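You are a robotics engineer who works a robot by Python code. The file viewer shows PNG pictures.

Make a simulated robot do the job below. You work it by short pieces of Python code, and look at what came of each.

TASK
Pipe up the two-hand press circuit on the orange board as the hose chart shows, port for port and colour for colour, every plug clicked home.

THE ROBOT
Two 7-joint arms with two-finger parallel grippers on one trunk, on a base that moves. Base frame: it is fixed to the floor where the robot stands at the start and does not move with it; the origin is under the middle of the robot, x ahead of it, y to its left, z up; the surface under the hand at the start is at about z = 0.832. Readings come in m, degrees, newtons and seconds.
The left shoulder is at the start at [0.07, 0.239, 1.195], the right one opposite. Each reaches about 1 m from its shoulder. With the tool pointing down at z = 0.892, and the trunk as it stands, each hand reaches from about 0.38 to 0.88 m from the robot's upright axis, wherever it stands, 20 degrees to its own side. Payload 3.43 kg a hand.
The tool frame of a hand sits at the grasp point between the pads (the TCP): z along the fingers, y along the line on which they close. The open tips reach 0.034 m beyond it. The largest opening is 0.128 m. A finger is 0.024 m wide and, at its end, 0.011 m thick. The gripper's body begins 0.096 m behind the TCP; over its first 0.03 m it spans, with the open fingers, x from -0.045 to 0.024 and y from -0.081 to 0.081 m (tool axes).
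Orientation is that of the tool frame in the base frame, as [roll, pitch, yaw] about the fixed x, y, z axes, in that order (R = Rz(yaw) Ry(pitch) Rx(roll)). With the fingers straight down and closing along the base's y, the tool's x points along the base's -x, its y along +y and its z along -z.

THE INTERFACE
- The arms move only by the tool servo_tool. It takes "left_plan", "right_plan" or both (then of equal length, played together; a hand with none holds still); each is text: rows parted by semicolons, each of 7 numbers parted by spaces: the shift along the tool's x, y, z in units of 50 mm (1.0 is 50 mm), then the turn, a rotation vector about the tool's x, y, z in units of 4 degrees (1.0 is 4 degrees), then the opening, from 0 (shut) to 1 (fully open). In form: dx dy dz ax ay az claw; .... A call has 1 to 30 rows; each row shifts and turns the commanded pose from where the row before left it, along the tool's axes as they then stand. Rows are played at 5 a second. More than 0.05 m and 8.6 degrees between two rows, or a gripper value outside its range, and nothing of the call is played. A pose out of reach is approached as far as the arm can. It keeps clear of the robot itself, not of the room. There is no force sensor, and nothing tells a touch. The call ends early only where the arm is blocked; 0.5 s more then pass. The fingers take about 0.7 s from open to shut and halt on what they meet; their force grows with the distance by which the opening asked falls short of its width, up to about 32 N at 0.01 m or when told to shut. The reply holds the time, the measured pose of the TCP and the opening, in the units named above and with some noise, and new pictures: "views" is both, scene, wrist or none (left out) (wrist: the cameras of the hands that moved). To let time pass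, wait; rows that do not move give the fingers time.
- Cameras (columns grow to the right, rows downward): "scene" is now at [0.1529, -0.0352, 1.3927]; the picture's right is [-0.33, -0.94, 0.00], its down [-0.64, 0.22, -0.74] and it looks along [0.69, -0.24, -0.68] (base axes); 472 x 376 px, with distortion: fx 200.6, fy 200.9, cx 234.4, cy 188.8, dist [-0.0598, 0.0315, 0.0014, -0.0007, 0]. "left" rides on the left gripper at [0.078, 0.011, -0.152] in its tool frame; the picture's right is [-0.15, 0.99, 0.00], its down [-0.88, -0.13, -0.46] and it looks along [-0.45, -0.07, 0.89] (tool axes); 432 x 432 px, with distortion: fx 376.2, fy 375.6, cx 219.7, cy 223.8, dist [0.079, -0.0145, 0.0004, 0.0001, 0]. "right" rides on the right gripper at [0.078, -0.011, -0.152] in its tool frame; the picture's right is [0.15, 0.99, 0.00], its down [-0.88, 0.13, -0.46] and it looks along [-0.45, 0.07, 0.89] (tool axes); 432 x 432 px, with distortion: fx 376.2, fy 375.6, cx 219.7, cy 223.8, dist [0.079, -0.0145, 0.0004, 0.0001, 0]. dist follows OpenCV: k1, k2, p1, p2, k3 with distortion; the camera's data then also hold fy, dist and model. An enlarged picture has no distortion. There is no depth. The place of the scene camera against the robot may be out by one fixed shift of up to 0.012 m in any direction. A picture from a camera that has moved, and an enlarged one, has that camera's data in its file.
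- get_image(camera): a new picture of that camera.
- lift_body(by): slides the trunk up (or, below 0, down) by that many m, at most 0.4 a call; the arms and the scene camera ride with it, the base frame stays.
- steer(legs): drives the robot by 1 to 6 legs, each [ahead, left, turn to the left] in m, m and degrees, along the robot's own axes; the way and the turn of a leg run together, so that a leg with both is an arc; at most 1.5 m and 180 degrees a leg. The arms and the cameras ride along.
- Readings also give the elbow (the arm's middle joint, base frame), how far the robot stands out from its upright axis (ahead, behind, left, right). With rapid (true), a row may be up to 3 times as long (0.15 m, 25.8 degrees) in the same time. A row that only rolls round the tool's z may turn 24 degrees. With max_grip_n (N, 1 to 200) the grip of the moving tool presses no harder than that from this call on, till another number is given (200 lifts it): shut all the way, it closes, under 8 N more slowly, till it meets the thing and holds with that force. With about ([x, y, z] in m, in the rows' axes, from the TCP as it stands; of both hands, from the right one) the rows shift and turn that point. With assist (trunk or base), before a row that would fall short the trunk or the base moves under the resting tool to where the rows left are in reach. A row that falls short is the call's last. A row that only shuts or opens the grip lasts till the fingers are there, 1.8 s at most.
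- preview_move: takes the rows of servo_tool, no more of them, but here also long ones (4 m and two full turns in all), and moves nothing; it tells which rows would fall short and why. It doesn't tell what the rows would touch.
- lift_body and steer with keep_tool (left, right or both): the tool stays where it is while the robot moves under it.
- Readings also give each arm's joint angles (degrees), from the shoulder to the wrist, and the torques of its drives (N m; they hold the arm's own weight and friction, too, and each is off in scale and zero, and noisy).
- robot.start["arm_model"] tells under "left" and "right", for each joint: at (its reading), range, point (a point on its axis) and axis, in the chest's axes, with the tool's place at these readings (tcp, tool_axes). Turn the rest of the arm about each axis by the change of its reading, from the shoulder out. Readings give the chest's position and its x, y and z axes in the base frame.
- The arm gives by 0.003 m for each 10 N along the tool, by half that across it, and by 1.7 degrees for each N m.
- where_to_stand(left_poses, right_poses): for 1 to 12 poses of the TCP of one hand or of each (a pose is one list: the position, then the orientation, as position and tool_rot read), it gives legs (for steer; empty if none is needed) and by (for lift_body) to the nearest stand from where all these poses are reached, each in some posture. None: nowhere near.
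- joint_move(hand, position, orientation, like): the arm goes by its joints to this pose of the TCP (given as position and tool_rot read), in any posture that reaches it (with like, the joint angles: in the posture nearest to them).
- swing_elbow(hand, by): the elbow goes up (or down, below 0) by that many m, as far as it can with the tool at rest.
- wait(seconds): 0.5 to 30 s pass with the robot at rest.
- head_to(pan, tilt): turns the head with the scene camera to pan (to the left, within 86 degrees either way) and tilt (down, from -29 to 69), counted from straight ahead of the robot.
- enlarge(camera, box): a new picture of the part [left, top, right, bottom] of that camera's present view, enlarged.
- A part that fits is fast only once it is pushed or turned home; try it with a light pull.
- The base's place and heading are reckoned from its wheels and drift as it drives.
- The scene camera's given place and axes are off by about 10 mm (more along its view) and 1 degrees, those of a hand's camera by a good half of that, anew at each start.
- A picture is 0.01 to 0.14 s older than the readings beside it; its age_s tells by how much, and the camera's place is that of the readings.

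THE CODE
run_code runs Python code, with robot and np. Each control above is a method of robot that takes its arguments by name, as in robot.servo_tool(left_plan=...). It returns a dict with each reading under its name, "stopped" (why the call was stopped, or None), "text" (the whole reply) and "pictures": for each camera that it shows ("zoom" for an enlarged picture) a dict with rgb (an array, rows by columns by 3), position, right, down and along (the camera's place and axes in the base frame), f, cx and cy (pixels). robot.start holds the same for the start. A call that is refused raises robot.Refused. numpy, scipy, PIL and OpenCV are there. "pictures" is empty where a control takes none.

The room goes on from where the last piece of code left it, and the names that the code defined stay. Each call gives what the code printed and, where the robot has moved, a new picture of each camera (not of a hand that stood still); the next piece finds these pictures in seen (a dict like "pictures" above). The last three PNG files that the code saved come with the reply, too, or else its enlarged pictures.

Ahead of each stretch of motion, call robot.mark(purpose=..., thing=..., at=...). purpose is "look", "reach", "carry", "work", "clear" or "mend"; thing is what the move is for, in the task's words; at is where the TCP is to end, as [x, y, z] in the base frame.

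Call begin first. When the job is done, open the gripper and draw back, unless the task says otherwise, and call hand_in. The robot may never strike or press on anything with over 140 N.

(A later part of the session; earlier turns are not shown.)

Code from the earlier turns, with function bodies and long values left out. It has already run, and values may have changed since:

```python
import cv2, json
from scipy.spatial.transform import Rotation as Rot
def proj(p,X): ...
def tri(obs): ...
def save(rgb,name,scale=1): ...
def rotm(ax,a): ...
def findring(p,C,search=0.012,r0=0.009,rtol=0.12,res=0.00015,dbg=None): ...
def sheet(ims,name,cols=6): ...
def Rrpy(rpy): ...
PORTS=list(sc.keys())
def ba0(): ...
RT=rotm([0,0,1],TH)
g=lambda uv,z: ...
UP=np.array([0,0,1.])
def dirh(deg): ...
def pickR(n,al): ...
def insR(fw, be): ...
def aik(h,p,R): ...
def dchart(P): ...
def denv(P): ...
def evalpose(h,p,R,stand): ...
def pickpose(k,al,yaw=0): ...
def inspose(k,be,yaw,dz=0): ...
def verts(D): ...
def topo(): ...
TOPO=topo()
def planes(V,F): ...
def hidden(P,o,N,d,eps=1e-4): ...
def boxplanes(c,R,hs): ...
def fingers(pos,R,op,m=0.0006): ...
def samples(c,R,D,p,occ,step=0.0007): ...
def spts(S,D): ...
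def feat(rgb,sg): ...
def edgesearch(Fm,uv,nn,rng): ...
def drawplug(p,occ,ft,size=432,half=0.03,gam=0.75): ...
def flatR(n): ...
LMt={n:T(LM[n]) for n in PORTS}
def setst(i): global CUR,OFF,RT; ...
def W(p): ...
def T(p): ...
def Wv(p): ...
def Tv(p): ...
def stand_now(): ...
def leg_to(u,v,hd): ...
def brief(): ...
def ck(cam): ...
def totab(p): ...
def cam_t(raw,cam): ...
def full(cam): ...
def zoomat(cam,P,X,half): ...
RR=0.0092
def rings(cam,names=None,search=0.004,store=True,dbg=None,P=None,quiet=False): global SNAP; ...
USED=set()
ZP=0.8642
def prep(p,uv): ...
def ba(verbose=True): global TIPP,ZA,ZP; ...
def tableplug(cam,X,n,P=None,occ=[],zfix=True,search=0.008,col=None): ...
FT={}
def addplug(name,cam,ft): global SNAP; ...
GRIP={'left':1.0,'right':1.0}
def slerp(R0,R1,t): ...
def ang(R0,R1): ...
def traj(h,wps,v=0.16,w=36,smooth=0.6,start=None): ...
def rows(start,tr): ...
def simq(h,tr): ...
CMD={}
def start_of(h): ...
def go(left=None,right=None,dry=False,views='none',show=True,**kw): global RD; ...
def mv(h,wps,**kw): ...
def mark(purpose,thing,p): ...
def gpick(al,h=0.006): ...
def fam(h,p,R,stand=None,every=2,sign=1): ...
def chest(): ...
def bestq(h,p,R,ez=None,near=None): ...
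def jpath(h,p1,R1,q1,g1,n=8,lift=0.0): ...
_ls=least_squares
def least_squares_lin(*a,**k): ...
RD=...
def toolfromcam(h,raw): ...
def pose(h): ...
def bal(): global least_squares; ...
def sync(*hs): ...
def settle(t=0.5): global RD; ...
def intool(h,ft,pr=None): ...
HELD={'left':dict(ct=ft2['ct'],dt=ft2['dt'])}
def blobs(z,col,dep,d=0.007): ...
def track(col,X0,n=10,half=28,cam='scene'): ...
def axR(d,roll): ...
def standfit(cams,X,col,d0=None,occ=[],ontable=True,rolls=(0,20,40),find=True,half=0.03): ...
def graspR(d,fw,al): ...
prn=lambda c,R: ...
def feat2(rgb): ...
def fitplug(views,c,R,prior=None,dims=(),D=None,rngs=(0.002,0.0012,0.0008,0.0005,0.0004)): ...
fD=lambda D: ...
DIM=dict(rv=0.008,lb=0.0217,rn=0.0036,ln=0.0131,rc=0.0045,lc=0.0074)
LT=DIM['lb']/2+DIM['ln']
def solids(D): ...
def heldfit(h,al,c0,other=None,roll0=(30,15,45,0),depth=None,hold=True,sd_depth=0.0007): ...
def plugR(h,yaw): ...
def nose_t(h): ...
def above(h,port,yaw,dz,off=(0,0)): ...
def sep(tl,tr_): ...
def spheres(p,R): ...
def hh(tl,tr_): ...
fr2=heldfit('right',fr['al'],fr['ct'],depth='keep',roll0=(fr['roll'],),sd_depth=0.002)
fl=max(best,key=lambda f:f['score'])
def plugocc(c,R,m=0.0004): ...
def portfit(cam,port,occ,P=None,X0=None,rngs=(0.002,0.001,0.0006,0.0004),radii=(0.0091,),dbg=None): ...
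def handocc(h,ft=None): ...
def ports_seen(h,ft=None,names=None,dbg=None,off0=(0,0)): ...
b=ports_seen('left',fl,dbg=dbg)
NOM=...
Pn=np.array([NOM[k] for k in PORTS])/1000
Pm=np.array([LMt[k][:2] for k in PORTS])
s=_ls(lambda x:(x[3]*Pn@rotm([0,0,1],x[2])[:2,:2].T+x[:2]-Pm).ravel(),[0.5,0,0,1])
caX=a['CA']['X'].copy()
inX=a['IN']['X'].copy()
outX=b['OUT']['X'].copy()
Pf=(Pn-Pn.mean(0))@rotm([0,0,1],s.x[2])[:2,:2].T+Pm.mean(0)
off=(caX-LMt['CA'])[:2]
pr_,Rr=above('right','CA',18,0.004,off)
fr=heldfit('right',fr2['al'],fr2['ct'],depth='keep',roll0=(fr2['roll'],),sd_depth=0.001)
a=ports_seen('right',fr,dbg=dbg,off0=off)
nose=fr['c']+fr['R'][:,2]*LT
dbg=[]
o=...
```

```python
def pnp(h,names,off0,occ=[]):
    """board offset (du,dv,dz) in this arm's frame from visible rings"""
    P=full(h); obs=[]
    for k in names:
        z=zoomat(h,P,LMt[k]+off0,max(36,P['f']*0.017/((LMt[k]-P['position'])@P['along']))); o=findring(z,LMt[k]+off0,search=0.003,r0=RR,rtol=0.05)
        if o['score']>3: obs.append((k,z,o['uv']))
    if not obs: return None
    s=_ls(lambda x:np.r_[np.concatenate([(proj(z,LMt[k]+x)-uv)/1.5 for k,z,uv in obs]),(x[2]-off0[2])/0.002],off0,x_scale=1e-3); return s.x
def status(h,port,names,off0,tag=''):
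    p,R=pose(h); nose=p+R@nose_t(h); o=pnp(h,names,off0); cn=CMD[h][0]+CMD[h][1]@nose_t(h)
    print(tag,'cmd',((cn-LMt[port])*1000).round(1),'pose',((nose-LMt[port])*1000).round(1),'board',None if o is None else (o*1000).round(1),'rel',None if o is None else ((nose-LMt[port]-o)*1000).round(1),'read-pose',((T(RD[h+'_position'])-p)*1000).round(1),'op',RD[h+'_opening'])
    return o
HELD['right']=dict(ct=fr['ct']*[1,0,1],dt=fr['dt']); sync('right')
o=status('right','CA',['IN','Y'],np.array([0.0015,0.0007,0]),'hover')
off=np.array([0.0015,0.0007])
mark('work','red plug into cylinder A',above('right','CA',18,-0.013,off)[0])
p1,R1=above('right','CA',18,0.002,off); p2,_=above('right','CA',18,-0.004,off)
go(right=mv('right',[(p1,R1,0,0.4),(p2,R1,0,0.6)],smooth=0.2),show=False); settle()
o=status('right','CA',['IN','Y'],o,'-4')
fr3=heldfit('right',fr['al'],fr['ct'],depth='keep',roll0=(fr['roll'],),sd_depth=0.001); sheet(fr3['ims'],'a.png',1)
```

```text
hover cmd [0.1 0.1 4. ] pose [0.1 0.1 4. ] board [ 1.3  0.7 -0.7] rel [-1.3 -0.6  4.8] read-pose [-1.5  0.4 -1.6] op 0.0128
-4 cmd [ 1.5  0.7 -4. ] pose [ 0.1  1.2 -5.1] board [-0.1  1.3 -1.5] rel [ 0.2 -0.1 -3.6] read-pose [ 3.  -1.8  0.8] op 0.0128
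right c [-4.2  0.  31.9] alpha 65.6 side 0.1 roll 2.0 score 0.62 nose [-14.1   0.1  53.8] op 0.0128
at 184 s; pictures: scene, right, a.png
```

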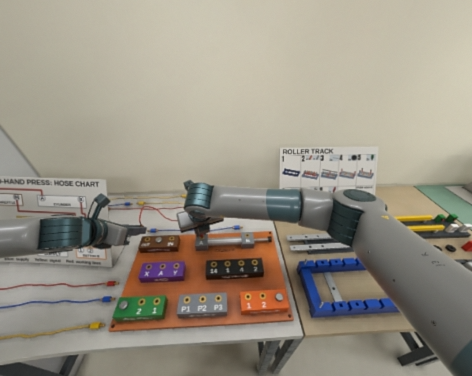

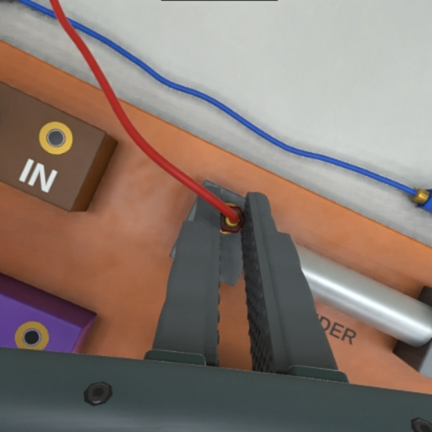

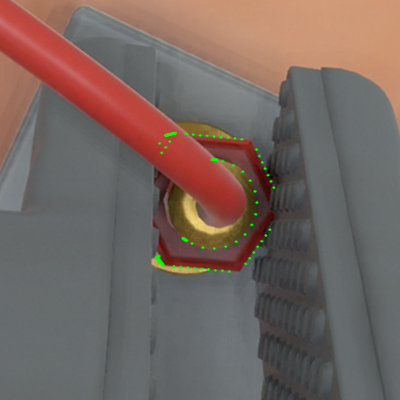

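```python
for dz in (-0.011,-0.0145,-0.0175):
    p2,_=above('right','CA',18,dz,off)
    go(right=mv('right',[(p2,R1,0,0.6)],smooth=0.2),show=False); settle()
    o=status('right','CA',['IN','Y'],o,str(dz)); print('   torques',RD['right_joint torques'])
    fr3=heldfit('right',fr['al'],fr['ct'],depth='keep',roll0=(fr['roll'],),sd_depth=0.002)
P=full('scene'); z=zoomat('scene',P,LMt['CA'],30)
sheet(fr3['ims'],'a.png',1); save(z['rgb'],'b.png')
```

```text
-0.011 cmd [  1.5   0.7 -11. ] pose [ 0.4  1.3 -8.9] board [ 0.1  1.5 -1.5] rel [ 0.3 -0.2 -7.4] read-pose [ 1.6 -1.7 -0.4] op 0.0128
   torques [22.48, -2.57, 6.86, 2.53, 0.5, -0.41, 0.2]
right c [-4.3  0.1 32.2] alpha 65.6 side 0.2 roll 1.6 score 0.64 nose [-14.2   0.2  54. ] op 0.0128
-0.0145 cmd [  1.5   0.7 -14.5] pose [ -0.2  -0.8 -10.6] board [-0.5 -0.9 -1.5] rel [ 0.3  0.  -9.1] read-pose [1.6 1.3 0.2] op 0.0128
   torques [21.29, -1.88, 6.26, 1.94, 0.35, -0.53, 0.26]
right c [-4.4  0.1 32.3] alpha 65.7 side 0.1 roll 1.4 score 0.64 nose [-14.2   0.1  54.1] op 0.0128
-0.0175 cmd [  1.5   0.7 -17.5] pose [ -0.1   0.4 -14. ] board [-0.1  0.7 -1.5] rel [  0.   -0.3 -12.5] read-pose [ 2.  -0.3 -0.5] op 0.0128
   torques [22.12, -0.34, 6.86, 1.91, 0.07, -0.18, 0.19]
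right c [-4.4  0.1 32.4] alpha 65.8 side 0.1 roll 1.0 score 0.64 nose [-14.2   0.2  54.3] op 0.0128
at 188 s; pictures: scene, right, a.png, b.png
```

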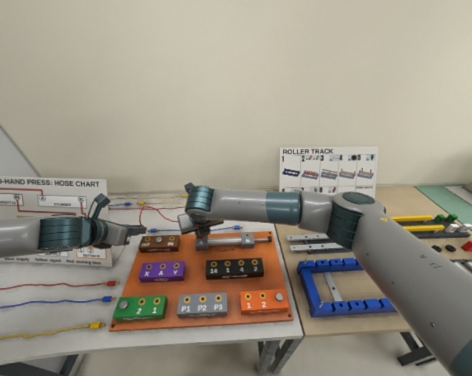

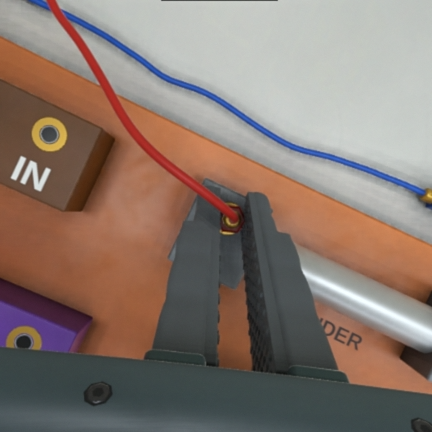

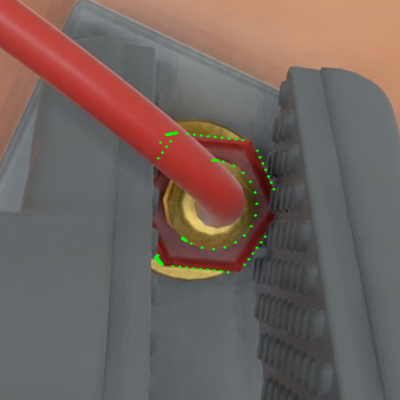

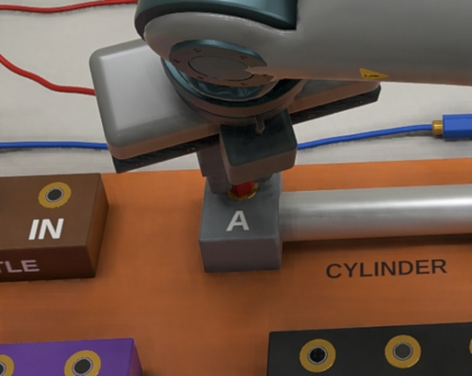

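```python
def boardoff(h,ft=None,target=None,off0=np.zeros(3),dbg=None,extra=[],skip=(),verbose=True):
    P=full(h); occ=handocc(h,ft)+extra; H,Wd=P['rgb'].shape[:2]; obs=[]; off0=np.array(off0,float)
    for k in PORTS:
        if (k in USED and k!=target) or k in skip: continue
        X=LMt[k]+off0; dep=(X-P['position'])@P['along']
        if dep<0.05 or dep/np.linalg.norm(X-P['position'])<0.6: continue
        uv=proj(P,X); m=P['f']*0.004/dep
        if not (m<uv[0]<Wd-m and m<uv[1]<H-m): continue
        if hidden(X[None]+[0,0,0.0],P['position'],*occ[2],-0.003)[0]: continue
        if k==target and ft is not None:
            X0=X+(np.r_[np.mean([o['X']-LMt[n]-off0 for n,o in obs],0)[:2],0] if obs else 0)
            o=portfit(h,k,fingers(*ft['pr'],RD[h+'_opening']+0.0016,m=0)+plugocc(ft['c'],ft['R'],0.0002)+extra,P=P,X0=X0,rngs=(0.0014,0.0008,0.0005,0.0004),dbg=dbg)
        else: o=portfit(h,k,occ,P=P,X0=X,rngs=(0.003,0.0015,0.0007,0.0004),dbg=dbg)
        if o and o['inl']>0.4 and o['sd'].max()<0.0003: obs.append((k,o))
    if not obs: return None,{}
    C=P['position']
    def res(x):
        r=[]
        for k,o in obs:
            X=LMt[k]+x; Y=C+(X-C)*(o['X'][2]-C[2])/(X[2]-C[2]); r+=list((Y-o['X'])[:2]/np.hypot(o['sd'],0.0001+0.00015*(1-o['vis'])))
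        return np.r_[r,(x[2]-off0[2])/0.002]
    s=_ls(res,off0,x_scale=1e-3,loss='soft_l1'); sd=np.sqrt(np.diag(np.linalg.inv(s.jac.T@s.jac)))
    if verbose: print('   rings',[(k,round(float(o['vis']),2),round(o['inl'],2)) for k,o in obs],'res',s.fun[:-1].round(1),'sd',(sd*1000).round(2))
    return s.x,dict(obs)
def relnose(h,port,ft,off0=np.zeros(3),dbg=None,**kw):
    o,ob=boardoff(h,ft,port,off0,dbg,**kw); nose=ft['c']+ft['R'][:,2]*LT; rel=nose-LMt[port]-o
    print('   board',(o*1000).round(1),'NOSE rel port mm',(rel*1000).round(2),'axis tilt',np.degrees(ft['R'][:2,2]).round(1)); return rel,o
dbg=[]; rel,o=relnose('right','CA',fr3,[0,0.0007,-0.001],dbg); sheet(dbg,'a.png',4)
```

```text
rings [('IN', 1.0, 0.61), ('CA', 0.31, 0.45)] res [-0.1  0.   0.3 -0. ] sd [0.1  0.22 0.54]
   board [-0.1  0.6 -1.2] NOSE rel port mm [  0.12  -0.19 -13.62] axis tilt [ 0. -0.]
at 188 s; pictures: a.png
```

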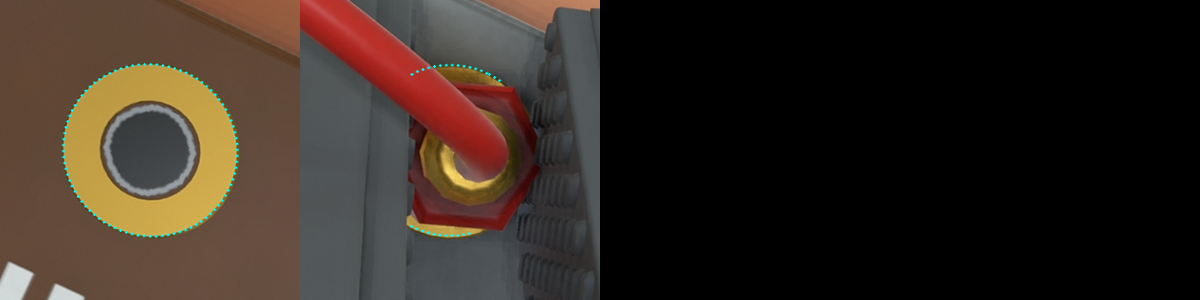

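```python
def check(h,port,o,tag=''):
    H=HELD[h]; ft=heldfit(h,H['al'],H['ct'],depth='keep',roll0=(H['roll'],),sd_depth=0.0005); rel,o=relnose(h,port,ft,o)
    print('  ',tag,'cmd dz %.1f'%((CMD[h][0]+CMD[h][1]@nose_t(h)-LMt[port])[2]*1000),'read z',RD[h+'_position'][2]); return ft,rel,o
HELD['right'].update(al=fr['al'],roll=1.0)
for dz in (-0.0195,-0.0115):
    p2,_=above('right','CA',18,dz,off)
    go(right=mv('right',[(p2,R1,0,0.6)],smooth=0.2),show=False); settle()
    ft,rel,o=check('right','CA',o)
z=zoomat('scene',full('scene'),LMt['CA'],16); save(z['rgb'],'a.png')
```

```text
right c [-4.1  0.  31.8] alpha 65.8 side 0.3 roll 0.6 score 0.61 nose [-13.9   0.1  53.7] op 0.0128
   rings [('IN', 1.0, 0.54), ('CA', 0.3, 0.45)] res [ 0.2  0.  -0.4 -0. ] sd [0.1  0.22 0.55]
   board [-0.4  0.4 -1.4] NOSE rel port mm [  0.31  -0.15 -12.74] axis tilt [ 0.3 -0.2]
    cmd dz -19.5 read z 0.9062
right c [-4.1  0.  31.8] alpha 65.6 side 0.3 roll 1.1 score 0.62 nose [-14.    0.1  53.6] op 0.0128
   rings [('IN', 1.0, 0.62), ('CA', 0.31, 0.45)] res [ 0.1  0.  -0.3 -0. ] sd [0.09 0.22 0.54]
   board [ 0.9  1.1 -1.5] NOSE rel port mm [  0.12  -0.17 -13.44] axis tilt [-0.4 -0. ]
    cmd dz -11.5 read z 0.9063
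at 191 s; pictures: scene, a.png
```

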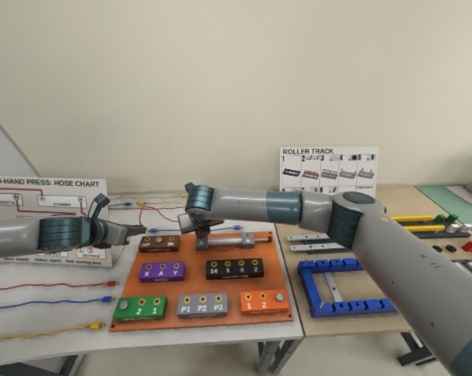

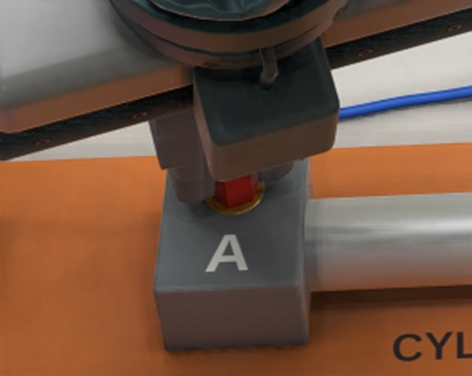

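```python
def release(h,port,yaw,off,dz=-0.014,back=0.03,g=0.19):
    p,R=above(h,port,yaw,dz,off); fw=dirh(yaw)
    return [(p,R,0.0),(p,R,g),(p,R,g)], p,R,[(p-fw*back+UP*0.012,R,g,0.5),(p-fw*(back+0.04)+UP*0.06,R,g)]
t0,p,R,wp=release('right','CA',18,off)
Rw=insR(dirh(15),42); pw=np.array([0.63,-0.12,1.02])
tr_=t0+traj('right',[(a,b,0.19)+tuple(c[1:]) for a,b,*c in wp]+[(pw,Rw,0.3)],start=(p,R),smooth=0.4)
# keep the opening while the fingers are beside the plug
tr_=[(a,b,(g if i<1 else max(g,0.19))) for i,(a,b,g) in enumerate(tr_)]
hh(None,tr_)
mark('clear','red plug in cylinder A',pw)
go(right=tr_); settle(); USED.add('CA')
best=[heldfit('left',al,np.array([0.0026,0,0.036]),depth='keep',roll0=(10,18,42,50),sd_depth=0.001) for al in (44,49)]; fl=max(best,key=lambda f:f['score'])
dbg=[]; rel,ol=relnose('left','OUT',fl,dbg=dbg)
sheet(fl['ims']+[cv2.resize(d,(400,400)) for d in dbg],'a.png',3)
save(robot.enlarge(camera='scene',box=[120,170,250,270])['pictures']['zoom']['rgb'],'b.png',1.5)
```

```text
hand-hand min 0.101 at 3; chart/wall [0.07  0.247] [0 0]
  right at [ 0.6295 -0.1194  1.0196] err mm [-0.5  0.6 -0.4] deg [0.09 0.12 0.05] op 0.0382 q [80, 15, -92, 129, -142, 89, 85] elb [ 0.51 -0.5   1.19]
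left c [ 2.7  0.1 36.1] alpha 47.3 side 1.0 roll 42.5 score 0.71 nose [-13.6   0.5  53.7] op 0.0142
left c [ 2.7  0.1 36.1] alpha 47.3 side 1.0 roll 42.5 score 0.72 nose [-13.6   0.5  53.7] op 0.0142
   rings [('OUT', 0.66, 0.7), ('IN', 1.0, 0.66)] res [-0.4 -0.1  0.3  0. ] sd [0.18 0.19 0.51]
   board [-0.1 -0.2  0.6] NOSE rel port mm [ 2.69  1.84 29.69] axis tilt [ 0.2 -0.9]
at 195 s; pictures: scene, right, a.png, b.png
```

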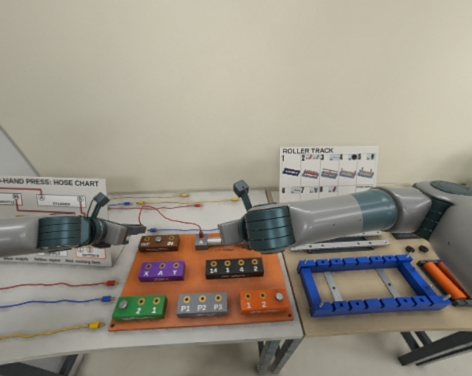

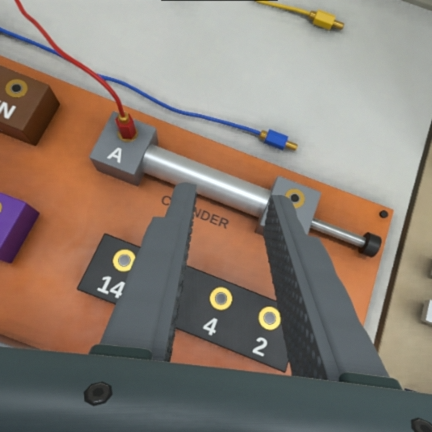

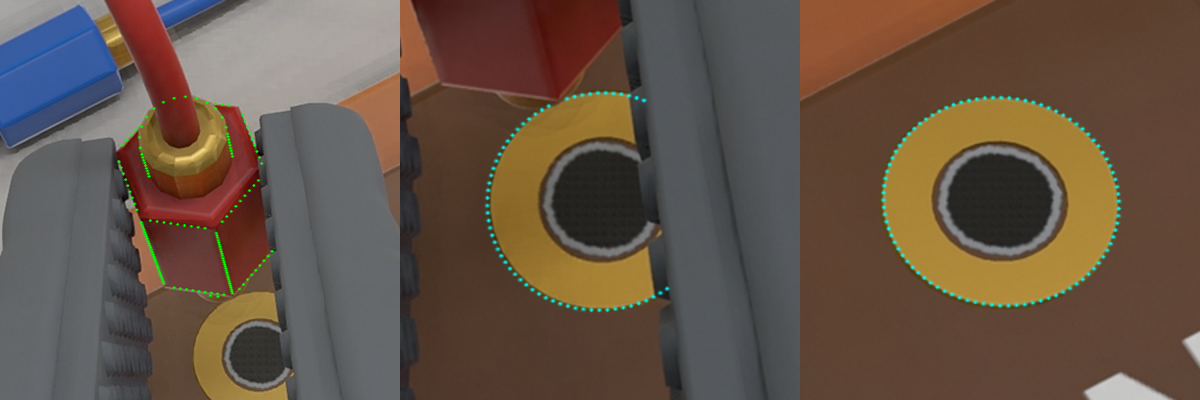

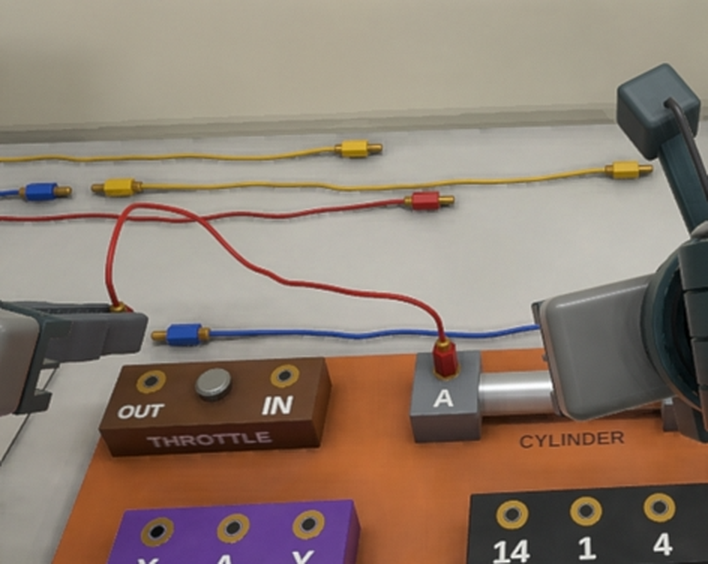

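```python
def sethold(h,ft): HELD[h]=dict(ct=ft['ct']*[1,0.5,1],dt=ft['dt'],al=ft['al'],roll=ft['roll'])
class Aim:
    """commanded poses that put the measured nose at a wanted place relative to the port"""
    def __init__(s,h,ft,rel,upright=True):
        p,R=CMD[h]; s.h=h; s.nt=ft['ct']+ft['dt']*LT; s.n0=p+R@s.nt-rel; d=ft['R'][:,2]
        ax=np.cross(d,-UP); s.R=(Rot.from_rotvec(ax/np.linalg.norm(ax)*np.arcsin(np.linalg.norm(ax))).as_matrix() if upright else np.eye(3))@R
        z=s.R[:,2]; s.fw=np.r_[z[:2],0]/np.linalg.norm(z[:2]); cb=-z[2]; sb=np.sqrt(1-cb*cb); s.k=0.15*sb*cb/(0.3*cb*cb+0.15*sb*sb)
    def at(s,dz,lag=0.0): return s.n0+UP*dz+s.fw*s.k*lag-s.R@s.nt,s.R
def look(h,port,o=np.zeros(3),wide=False,name='a.png',**kw):
    H=HELD[h]
    fts=[heldfit(h,al,H['ct'],depth='keep',roll0=rl,sd_depth=0.001) for al,rl in ([(H['al'],(H['roll'],))] if not wide else [(H['al']+da,tuple((H['roll']+np.array([0,15,30,45]))%60)) for da in (0,-8,9)])]
    ft=max(fts,key=lambda f:f['score']); dbg=[]; rel,o=relnose(h,port,ft,o,dbg,**kw)
    if name: sheet(ft['ims']+[cv2.resize(d,(400,400)) for d in dbg[:2]],name,3)
    return ft,rel,o
sethold('left',fl); am=Aim('left',fl,rel)
mark('carry','red plug to throttle OUT',am.at(0.004)[0])
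go(left=mv('left',[am.at(0.012)+(0,),am.at(0.004)+(0,0.3)],v=0.05,smooth=0.4),show=False); settle()
fl,rel,ol=look('left','OUT',ol)
```

```text
left c [ 2.2  0.1 36.4] alpha 45.7 side 1.1 roll 42.3 score 0.57 nose [-14.5   0.6  53.5] op 0.0142
   rings [('OUT', 0.49, 0.78), ('IN', 1.0, 0.56)] res [-0.4  0.1  0.2 -0. ] sd [0.2  0.21 0.52]
   board [-0.7 -0.5 -0.1] NOSE rel port mm [ 0.72 -0.82  3.1 ] axis tilt [-1.4  0.4]
at 197 s; pictures: scene, left, a.png
```

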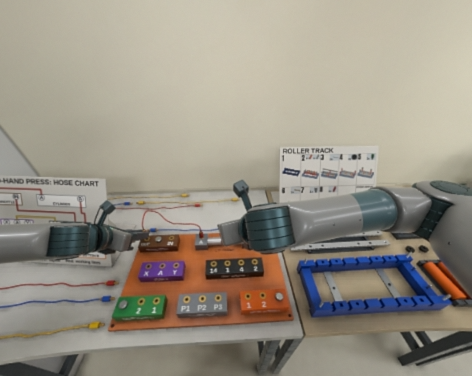

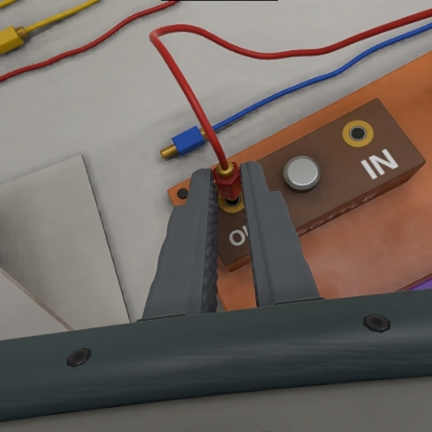

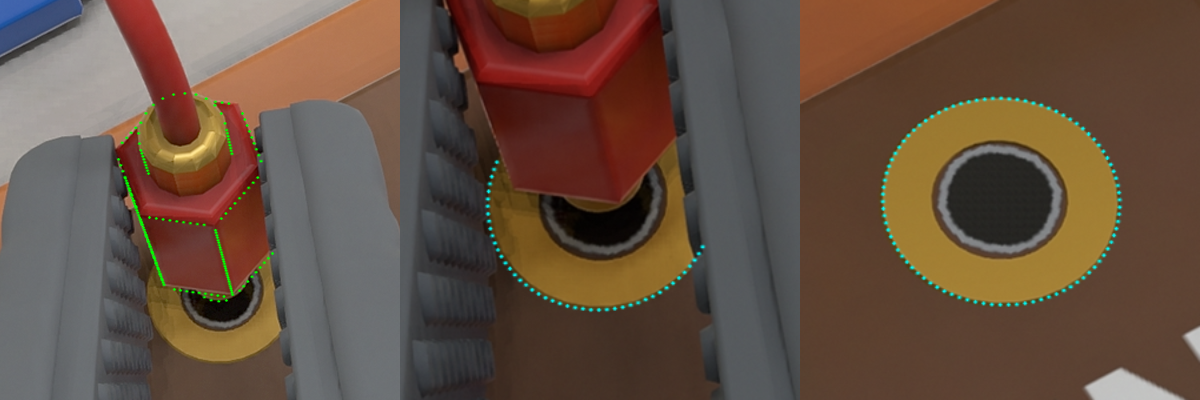

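```python
sethold('left',fl); am=Aim('left',fl,np.array([0.0009,-0.0008,0.0031]),upright=False)
def press(am,depth=0.0188,h0=0.0015):
    h=am.h; mark('work','plug into its port',am.at(-0.013)[0])
    go(**{h:mv(h,[am.at(h0)+(0,0.4),am.at(-0.004)+(0,0.5),am.at(-depth,0.42*(depth-0.004))+(0,1.3)],smooth=0.2)},show=False); settle()
press(am)
fl2,rel,ol=look('left','OUT',ol)
```

```text
left c [ 2.3  0.1 36.2] alpha 45.7 side 1.3 roll 45.7 score 0.57 nose [-14.5   0.7  53.3] op 0.014
   rings [('OUT', 0.36, 0.84), ('IN', 1.0, 0.6)] res [ 0.8  0.  -0.3 -0. ] sd [0.22 0.24 0.52]
   board [-0.5 -0.8 -0.2] NOSE rel port mm [  1.14  -0.36 -14.09] axis tilt [-1.1  0.2]
at 201 s; pictures: scene, left, a.png
```

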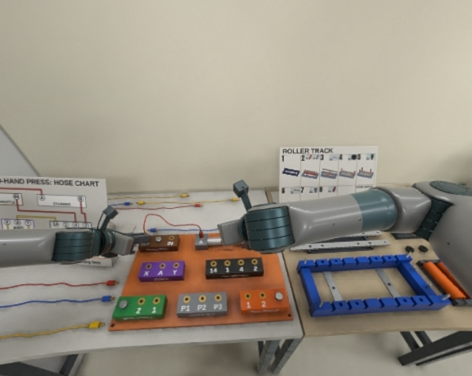

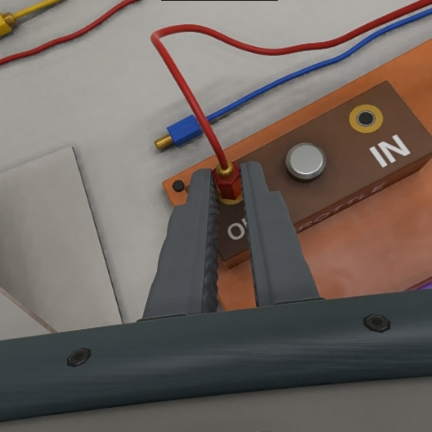

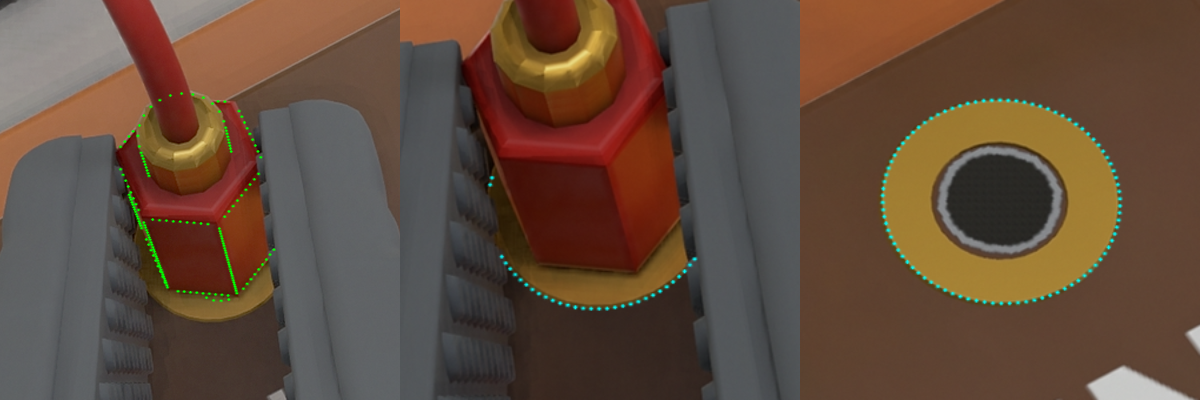

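```python
def pull(am,dz=-0.0108):
    h=am.h; mark('work','light pull on the plug',am.at(dz)[0])
    go(**{h:mv(h,[am.at(dz,-0.002)+(0,0.6)],smooth=0.2)},show=False); settle()
pull(am); fl2,rel,ol=look('left','OUT',ol)
```

```text
left c [ 1.5  0.  35.5] alpha 42.7 side 0.3 roll 49.8 score 0.47 nose [-16.1   0.1  51.7] op 0.0133
   rings [('IN', 1.0, 0.57)] res [ 0. -0.] sd [0.75 1.01 2.  ]
   board [-1.  -0.1 -0.2] NOSE rel port mm [ -2.82   0.82 -14.66] axis tilt [-4.5  2.5]
at 202 s; pictures: scene, a.png
```

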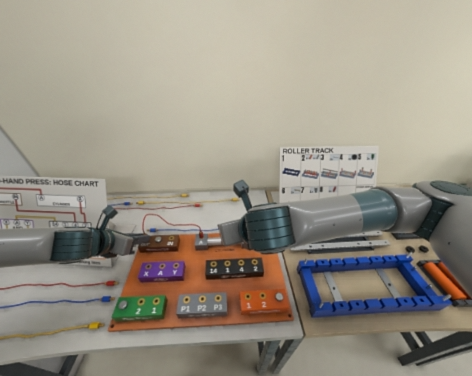

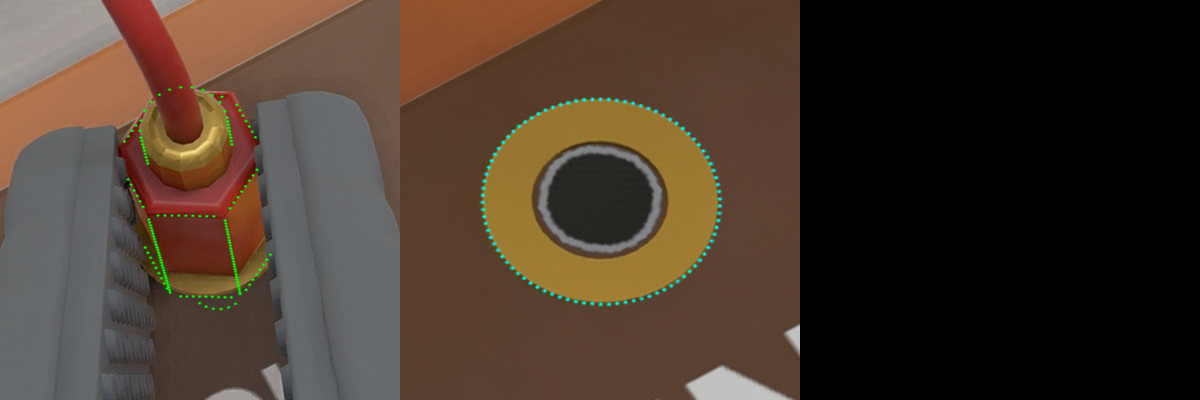

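```python
fts=[heldfit('left',al,np.array([0.0025,0,0.036]),depth='keep',roll0=(48,),sd_depth=0.001) for al in (48,51,54)]; ft=max(fts,key=lambda f:f['score'])
dbg=[]; rel,o=relnose('left','OUT',ft,ol,dbg)
z=zoomat('scene',full('scene'),LMt['OUT']+[0,0,0.01],14)
sheet([ft['ims'][0],cv2.resize(z['rgb'][:,48:424],(400,400))],'a.png',2)
```

```text
left c [ 1.3 -0.3 35.5] alpha 43.2 side -0.7 roll 29.4 score 0.49 nose [-16.1  -0.6  51.9] op 0.0133
left c [ 2.4 -0.2 36.2] alpha 48.2 side -0.6 roll 29.2 score 0.46 nose [-13.6  -0.5  54.1] op 0.0133
left c [ 2.4 -0.2 36.2] alpha 48.1 side -0.6 roll 29.0 score 0.46 nose [-13.6  -0.5  54. ] op 0.0133
   rings [('IN', 1.0, 0.57)] res [ 0. -0.] sd [0.75 1.01 2.  ]
   board [-1.1 -0.1 -0.2] NOSE rel port mm [ -2.45   1.46 -14.83] axis tilt [-3.7  3.3]
at 202 s; pictures: a.png
```

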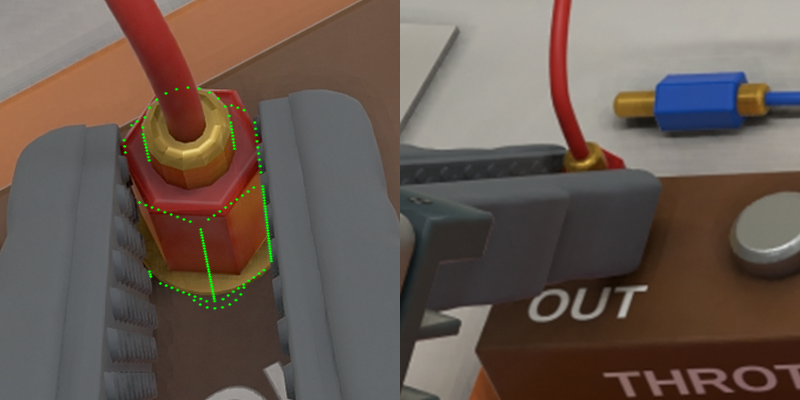

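```python
fts=[heldfit('left',al,np.array([0.0025,0,0.036]),depth='keep',roll0=(8,14),sd_depth=0.001) for al in (49,52,55)]; ft=max(fts,key=lambda f:f['score'])
dbg=[]; rel,o=relnose('left','OUT',ft,ol,dbg)
sheet(ft['ims']+[cv2.resize(d,(400,400)) for d in dbg[:2]],'a.png',3)
```

```text
left c [ 3.   0.1 35.8] alpha 50.0 side 0.3 roll 48.5 score 0.64 nose [-12.4   0.2  54.2] op 0.0133
left c [ 3.   0.1 35.8] alpha 50.0 side 0.3 roll 48.4 score 0.65 nose [-12.4   0.2  54.2] op 0.0133
left c [ 3.   0.1 35.9] alpha 50.0 side 0.3 roll 48.4 score 0.63 nose [-12.4   0.2  54.2] op 0.0133
   rings [('OUT', 0.31, 0.88), ('IN', 1.0, 0.57)] res [ 0.2  0.1 -0.1 -0.1] sd [0.23 0.25 0.55]
   board [-0.7 -0.6 -1.3] NOSE rel port mm [  0.93  -0.28 -12.94] axis tilt [ 2.4 -0.1]
at 202 s; pictures: a.png
```

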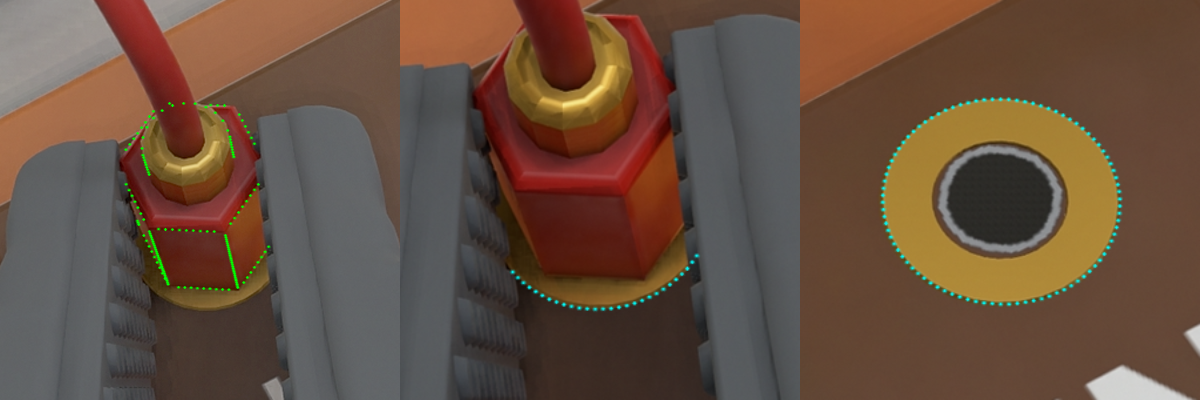

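```python
LOG=[]
def fuse(h,gain=0.35,verbose=True):
    p,R=pose(h); pr_=T(RD[h+'_position']); Rr_=RT.T@Rrpy(RD[h+'_tool_rot']); pc,Rc_=CMD[h]
    e=(p+pr_)/2-pc; er=Rot.from_matrix(R@Rc_.T).as_rotvec(); LOG.append((h,p-pc,pr_-pc,er))
    if verbose: print('  fuse',h,'cam',((p-pc)*1000).round(1),'read',((pr_-pc)*1000).round(1),'deg',np.degrees(er).round(2))
    CMD[h]=(pc+gain*e,Rot.from_rotvec(gain*er).as_matrix()@Rc_)
def letgo(am,g=0.19,back=0.03,up=0.012):
    p,R=am.at(-0.0135); return [(p,R,0.0),(p,R,g),(p,R,g)],(p,R),[(p-am.fw*back+UP*up,R,g,0.5),(p-am.fw*(back+0.015)+UP*0.07,R,g)]
def seq(h,t0,st_,wps,**kw):
    g=GRIP[h]; GRIP[h]=t0[-1][2]; t=t0+traj(h,wps,start=st_,**kw); GRIP[h]=g; return t
t0,s0,wp=letgo(am)
tl=seq('left',t0,s0,wp,smooth=0.4); hh(tl,None)
mark('clear','red plug in throttle OUT',wp[-1][0])
go(left=tl); settle(); USED.add('OUT'); fuse('left',0.7); fuse('right',0.5)
def seated(cam,port,rolls=(0,20,40),half=0.03):
    P=full(cam); X=LMt[port]+UP*0.011; dep=(X-P['position'])@P['along']; z=zoomat(cam,P,X,max(36 if cam!='scene' else 12,P['f']*half/dep)); u=proj(z,X); s=z['f']*0.024/dep; k=150/s
    return cv2.warpAffine(z['rgb'],np.array([[k,0,150-u[0]*k],[0,k,150-u[1]*k]]),(300,300),flags=cv2.INTER_CUBIC)
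sheet([seated('left','OUT'),seated('scene','OUT'),seated('scene','CA'),seated('right','CA')],'a.png',4)
save(robot.enlarge(camera='scene',box=[120,170,250,270])['pictures']['zoom']['rgb'],'b.png',1.5)
```

```text
hand-hand min 0.232 at 9; chart/wall [0.059 0.381] [0 0]
  left at [0.6584 0.2216 0.9701] err mm [ 1.6  2.7 -2.8] deg [ 0.13 -0.27 -0.31] op 0.0246 q [88, 91, -112, 141, -150, 50, 64] elb [0.34 0.55 1.25]
  fuse left cam [ 1.5  2.8 -2.6] read [ 1.   3.1 -1.2] deg [ 0.1  -0.31 -0.3 ]
  fuse right cam [ 1.5  0.  -0.5] read [ 1.  -0.3 -1.2] deg [ 0.01  0.13 -0.04]
at 205 s; pictures: scene, left, a.png, b.png
```

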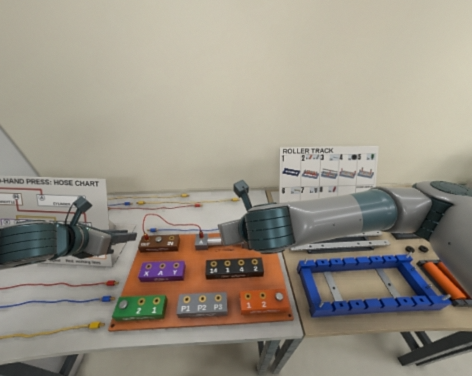

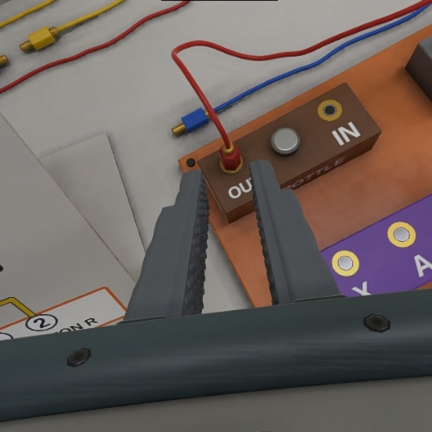

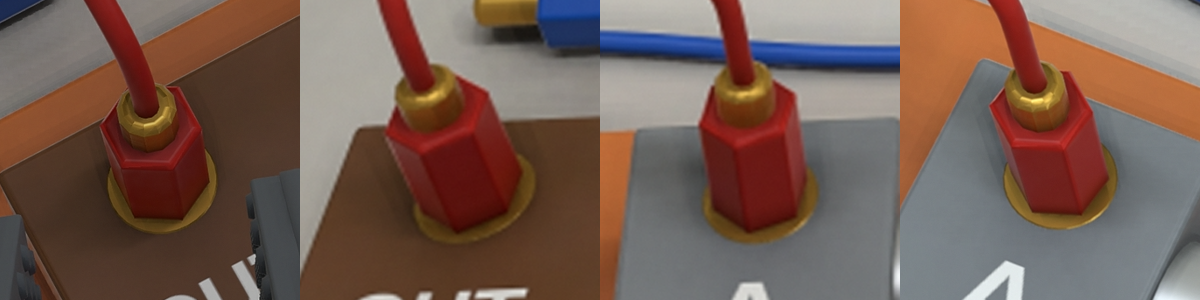

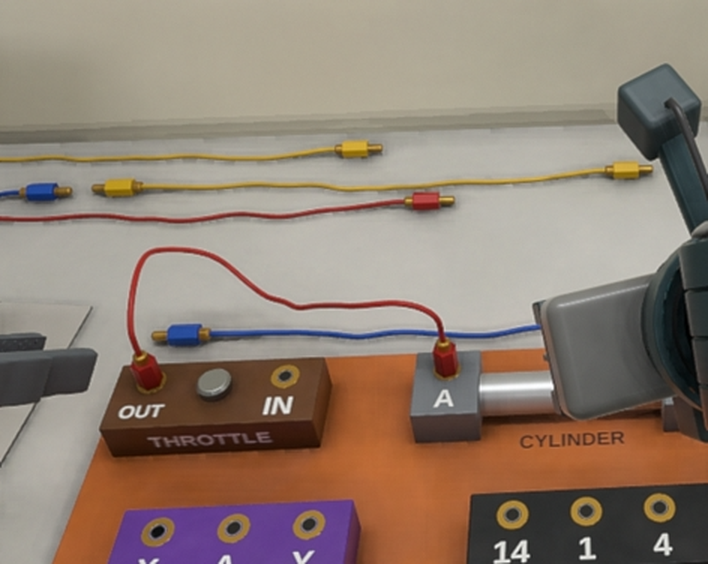

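```python
def seatfit(cam,port,occ=[],P=None,off0=np.zeros(3)):
    P=P or full(cam); X0=LMt[port]+off0; c0=X0+UP*DIM['lb']/2; dep=(c0-P['position'])@P['along']
    z=zoomat(cam,P,c0,max(36 if cam!='scene' else 30,P['f']*0.03/dep))
    pr0=lambda c,R:[(c[2]-c0[2])/0.0005,R[0,2]/0.02,R[1,2]/0.02]
    ft=max([fitplug([(z,occ)],c0,axR(-UP,r),prior=pr0,rngs=(0.002,0.001,0.0006)) for r in (0,20,40)],key=lambda f:f['score'])
    o=portfit(cam,port,occ+plugocc(ft['c'],ft['R'],0.0001),P=P,X0=np.r_[ft['c'][:2],X0[2]],rngs=(0.0012,0.0008,0.0005,0.0004),radii=(0.0092,))
    if o is None: return None
    Xp=o['X']; pr=lambda c,R:list(((c+R[:,2]*0.017)-Xp)[:2]/0.0003)+[R[0,2]/0.03,R[1,2]/0.03]
    ft=fitplug([(z,occ)],ft['c'],ft['R'],prior=pr,rngs=(0.001,0.0006,0.0004)); gap=(ft['c'][2]-DIM['lb']/2-Xp[2])*1000
    print('  seat',cam,port,'gap mm %.1f'%gap,'tilt',np.degrees(ft['R'][:2,2]).round(1),'score %.2f ring %.2f/%.2f'%(ft['score'],o['vis'],o['inl'])); ft['gap']=gap; ft['im']=drawplug(z,occ,ft,300,half=0.024); return ft
fs=[seatfit(c_,k) for c_,k in (('left','OUT'),('scene','OUT'),('scene','CA'),('right','CA'))]
sheet([f_['im'] for f_ in fs],'a.png',4)
zs=cam_t(robot.enlarge(camera='scene',box=[120,170,250,270])['pictures']['zoom'],'scene'); PLf=full('left')
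print(tri([(zs,(160/1.5,250/1.5)),(PLf,(178,48))]),tri([(zs,(297/1.5,306/1.5)),(PLf,(295,57))]))
Ps=full('scene'); FT2={}
for k in ('R2r','Y1r','Y2r','B1r'):
    ft=tableplug('scene',np.r_[FT[k,'scene']['c'][:2],0.8278],dirh(-90),P=Ps,col=k[0]); FT2[k]=ft['c']; print(k,ft['c'],ft['R'][:,2],round(ft['score'],2))
o=rings('scene',store=False,names=['X','Y','V14','V2','CB','IN','P1','R1'])
```

```text
seat left OUT gap mm 0.8 tilt [0.2 0.4] score 0.51 ring 0.64/0.86
  seat scene OUT gap mm 3.2 tilt [4.6 2.3] score 0.64 ring 0.64/0.66
  seat scene CA gap mm 1.8 tilt [2.9 1.1] score 0.64 ring 0.63/0.68
  seat right CA gap mm 1.3 tilt [1.3 1.5] score 0.69 ring 0.66/0.90
(array([0.798 , 0.1966, 0.9198]), [np.float64(0.0006585150772089861), np.float64(0.0006585150772090187)]) (array([0.7819, 0.1102, 0.8721]), [np.float64(0.0017799825771529928), np.float64(0.0017799825771531586)])
R2r [0.9362 0.0382 0.8278] [ 0.0126 -0.9999 -0.0014] 0.7
Y1r [ 0.9671 -0.1324  0.8278] [ 0.008  -1.     -0.0016] 0.6
Y2r [1.0084 0.1079 0.8278] [-0.002 -1.     0.003] 0.54
B1r [ 0.8005 -0.1337  0.8278] [-0.135  -0.9908  0.0025] 0.1
scene {'X': ([-0.1, -0.8], np.float64(9.17)), 'Y': ([0.0, -0.5], np.float64(9.17)), 'V14': ([-0.0, -0.3], np.float64(9.24)), 'V2': ([-0.0, 0.0], np.float64(9.23)), 'IN': ([-0.2, -0.6], np.float64(9.17)), 'P1': ([0.3, -0.3], np.float64(9.02)), 'R1': ([0.2, -0.1], np.float64(9.05))}
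at 205 s; pictures: a.png
```

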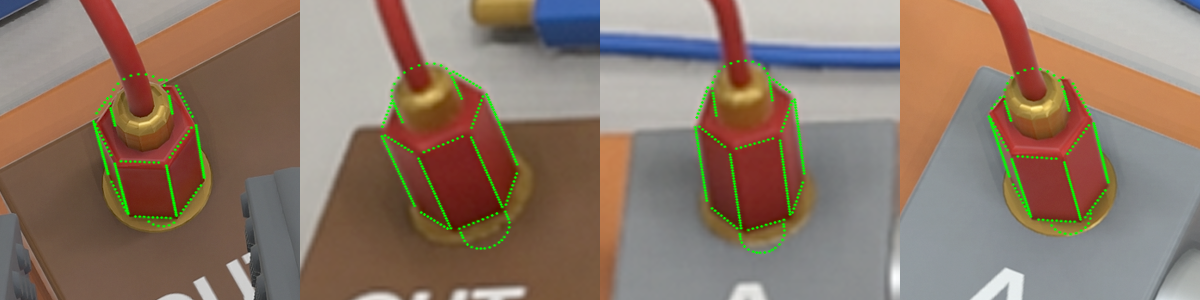

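```python
_seat=seatfit
def seatfit(cam,port,occ=[],P=None,off0=np.zeros(3)):
    P=P or full(cam); X0=LMt[port]+off0; c0=X0+UP*DIM['lb']/2; dep=(c0-P['position'])@P['along']
    z=zoomat(cam,P,c0,max(36 if cam!='scene' else 30,P['f']*0.03/dep))
    nm=lambda c:[boxplanes(c-UP*(DIM['lb']/2+0.012),np.eye(3),np.array([0.0052,0.0052,0.0125]))]
    pr0=lambda c,R:[(c[2]-c0[2])/0.0005,R[0,2]/0.02,R[1,2]/0.02]
    ft=max([fitplug([(z,occ+nm(c0))],c0,axR(-UP,r),prior=pr0,rngs=(0.002,0.001,0.0006)) for r in (0,20,40)],key=lambda f:f['score'])
    o=portfit(cam,port,occ+plugocc(ft['c'],ft['R'],0.0001)[:1],P=P,X0=np.r_[ft['c'][:2],X0[2]],rngs=(0.0012,0.0008,0.0005,0.0004),radii=(0.0092,))
    if o is None: return None
    Xp=o['X']; pr=lambda c,R:list(((c+R[:,2]*0.017)-Xp)[:2]/0.0003)+[R[0,2]/0.03,R[1,2]/0.03]
    ft=fitplug([(z,occ+nm(ft['c']))],ft['c'],ft['R'],prior=pr,rngs=(0.001,0.0006,0.0004)); gap=(ft['c'][2]-DIM['lb']/2-Xp[2])*1000
    print('  seat',cam,port,'gap mm %.1f'%gap,'tilt',np.degrees(ft['R'][:2,2]).round(1),'score %.2f ring %.2f/%.2f'%(ft['score'],o['vis'],o['inl'])); ft['gap']=gap; ft['im']=drawplug(z,occ+nm(ft['c']),ft,300,half=0.024); return ft
fs=[seatfit(c_,k) for c_,k in (('left','OUT'),('scene','OUT'),('scene','CA'),('right','CA'))]
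sheet([f_['im'] for f_ in fs],'a.png',4)
ZA=0.8278; ZT=0.8213; ZP=0.8658
for k in PORTS: LMt[k][2]=ZP
AL=48; Rp=pickR(dirh(-85),AL); pg=FT2['R2r']-Rp@gpick(AL,0.0055); ph=pg+[0,0.010,0.035]
ql=bestq('left',ph,Rp,ez=1.2); print(ql); wl=jpath('left',ph,Rp,ql,0.22,lift=0.09)
wl=[(p+np.array([0,-0.05,0])*np.sin(np.pi*((i+1)/8)),R,g) for i,(p,R,g) in enumerate(wl)]
for w_ in wl: print(w_[0],w_[1][:,2].round(2),w_[1][:,0].round(2))
tl=mv('left',wl,w=40); hh(tl,None); go(left=tl,dry=True)
```

```text
seat left OUT gap mm 0.7 tilt [0.  0.4] score 0.53 ring 0.64/0.86
  seat scene OUT gap mm 2.9 tilt [4.3 2.1] score 0.71 ring 0.63/0.74
  seat scene CA gap mm 1.6 tilt [2.5 1. ] score 0.69 ring 0.63/0.69
  seat right CA gap mm 1.4 tilt [1.3 1.5] score 0.76 ring 0.66/0.91
[  83.5754   36.0849 -126.0408   41.9253   -5.1602   58.2083   77.0999]
[0.6922 0.1832 0.9957] [ 0.44 -0.14 -0.89] [ 0.89 -0.08  0.45]
[0.7267 0.1484 1.0146] [ 0.23 -0.11 -0.97] [0.97 0.14 0.21]
[0.7613 0.119  1.0237] [ 0.04 -0.13 -0.99] [ 0.92  0.38 -0.02]
[0.7959 0.0966 1.0203] [-0.1  -0.21 -0.97] [ 0.78  0.59 -0.21]
[0.8304 0.0818 1.0031] [-0.17 -0.33 -0.93] [ 0.57  0.74 -0.36]
[0.865  0.074  0.9733] [-0.15 -0.47 -0.87] [ 0.33  0.8  -0.49]
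[0.8996 0.0716 0.9337] [-0.07 -0.61 -0.79] [ 0.11  0.78 -0.62]
[0.9342 0.0722 0.889 ] [ 0.06 -0.74 -0.67] [-0.06  0.67 -0.74]
  hand-hand min 0.193 at 4; chart/wall [0.038 0.38 ] [20  0]
  sim left ok True clear -0.039 end q [71, 39, -87, 42, -42, 63, 91] elbow [0.6  0.3  1.15]
  preview 21 rows: every row is in reach
at 205 s; pictures: scene, a.png
```

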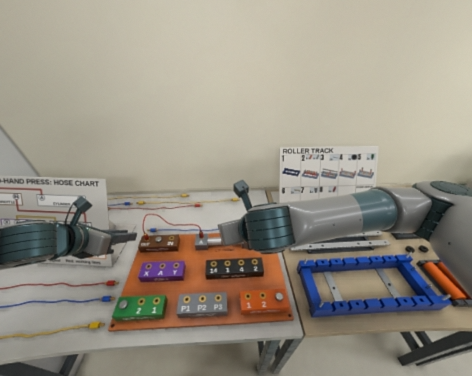

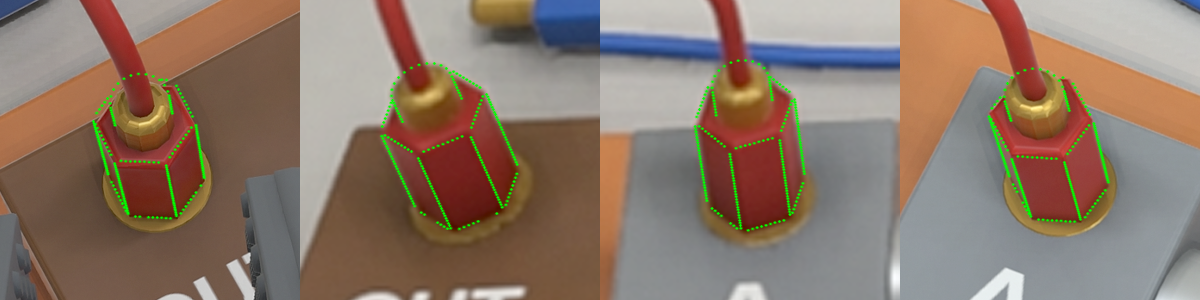

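```python
def seat2(cams,port,occs=None,size=400):
    X0=LMt[port]; c0=X0+UP*DIM['lb']/2; views=[]; fs=[]
    nm=lambda c:[boxplanes(c-UP*(DIM['lb']/2+0.012),np.eye(3),np.array([0.0052,0.0052,0.0125]))]
    for i,cam in enumerate(cams):
        occ=occs[i] if occs else []; P=full(cam); dep=(c0-P['position'])@P['along']; z=zoomat(cam,P,c0,max(36 if cam!='scene' else 30,P['f']*0.03/dep))
        pr0=lambda c,R:[(c[2]-c0[2])/0.001,R[0,2]/0.05,R[1,2]/0.05]
        ft=max([fitplug([(z,occ+nm(c0))],c0,Rot.from_rotvec(t).as_matrix()@axR(-UP,r),prior=pr0,rngs=(0.002,0.001,0.0006)) for r in (0,20,40) for t in ([0,0,0],[0,-0.06,0])],key=lambda f:f['score'])
        o=portfit(cam,port,occ+plugocc(ft['c'],ft['R'],0.0001)[:1],P=P,X0=np.r_[ft['c'][:2],X0[2]],rngs=(0.0012,0.0008,0.0005,0.0004),radii=(0.0092,))
        sh=X0-o['X']; z['position']=z['position']+sh; views.append((z,occ+nm(c0))); fs.append(dict(ft,c=ft['c']+sh))
    pr=lambda c,R:list(((c+R[:,2]*0.017)-X0)[:2]/0.0006)
    ft=max([fitplug(views,f_['c'],f_['R'],prior=pr,rngs=(0.0012,0.0008,0.0006,0.0004)) for f_ in fs],key=lambda f:f['score'])
    print('  seat',port,'gap mm %.1f'%((ft['c'][2]-DIM['lb']/2-X0[2])*1000),'mouth offset',(((ft['c']+ft['R'][:,2]*0.011)-X0)[:2]*1000).round(1),'tilt',np.degrees(ft['R'][:2,2]).round(1),'score %.2f'%ft['score'])
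    return [drawplug(z,o_,ft,size,half=0.02) for z,o_ in views]
sheet(seat2(['left','scene'],'OUT')+seat2(['right','scene'],'CA'),'a.png',2)
```

```text
seat OUT gap mm 1.1 mouth offset [ 0.1 -0.1] tilt [ 2.9 -0.2] score 0.60
  seat CA gap mm 0.6 mouth offset [0.4 0.1] tilt [1.3 1.3] score 0.69
at 205 s; pictures: a.png
```

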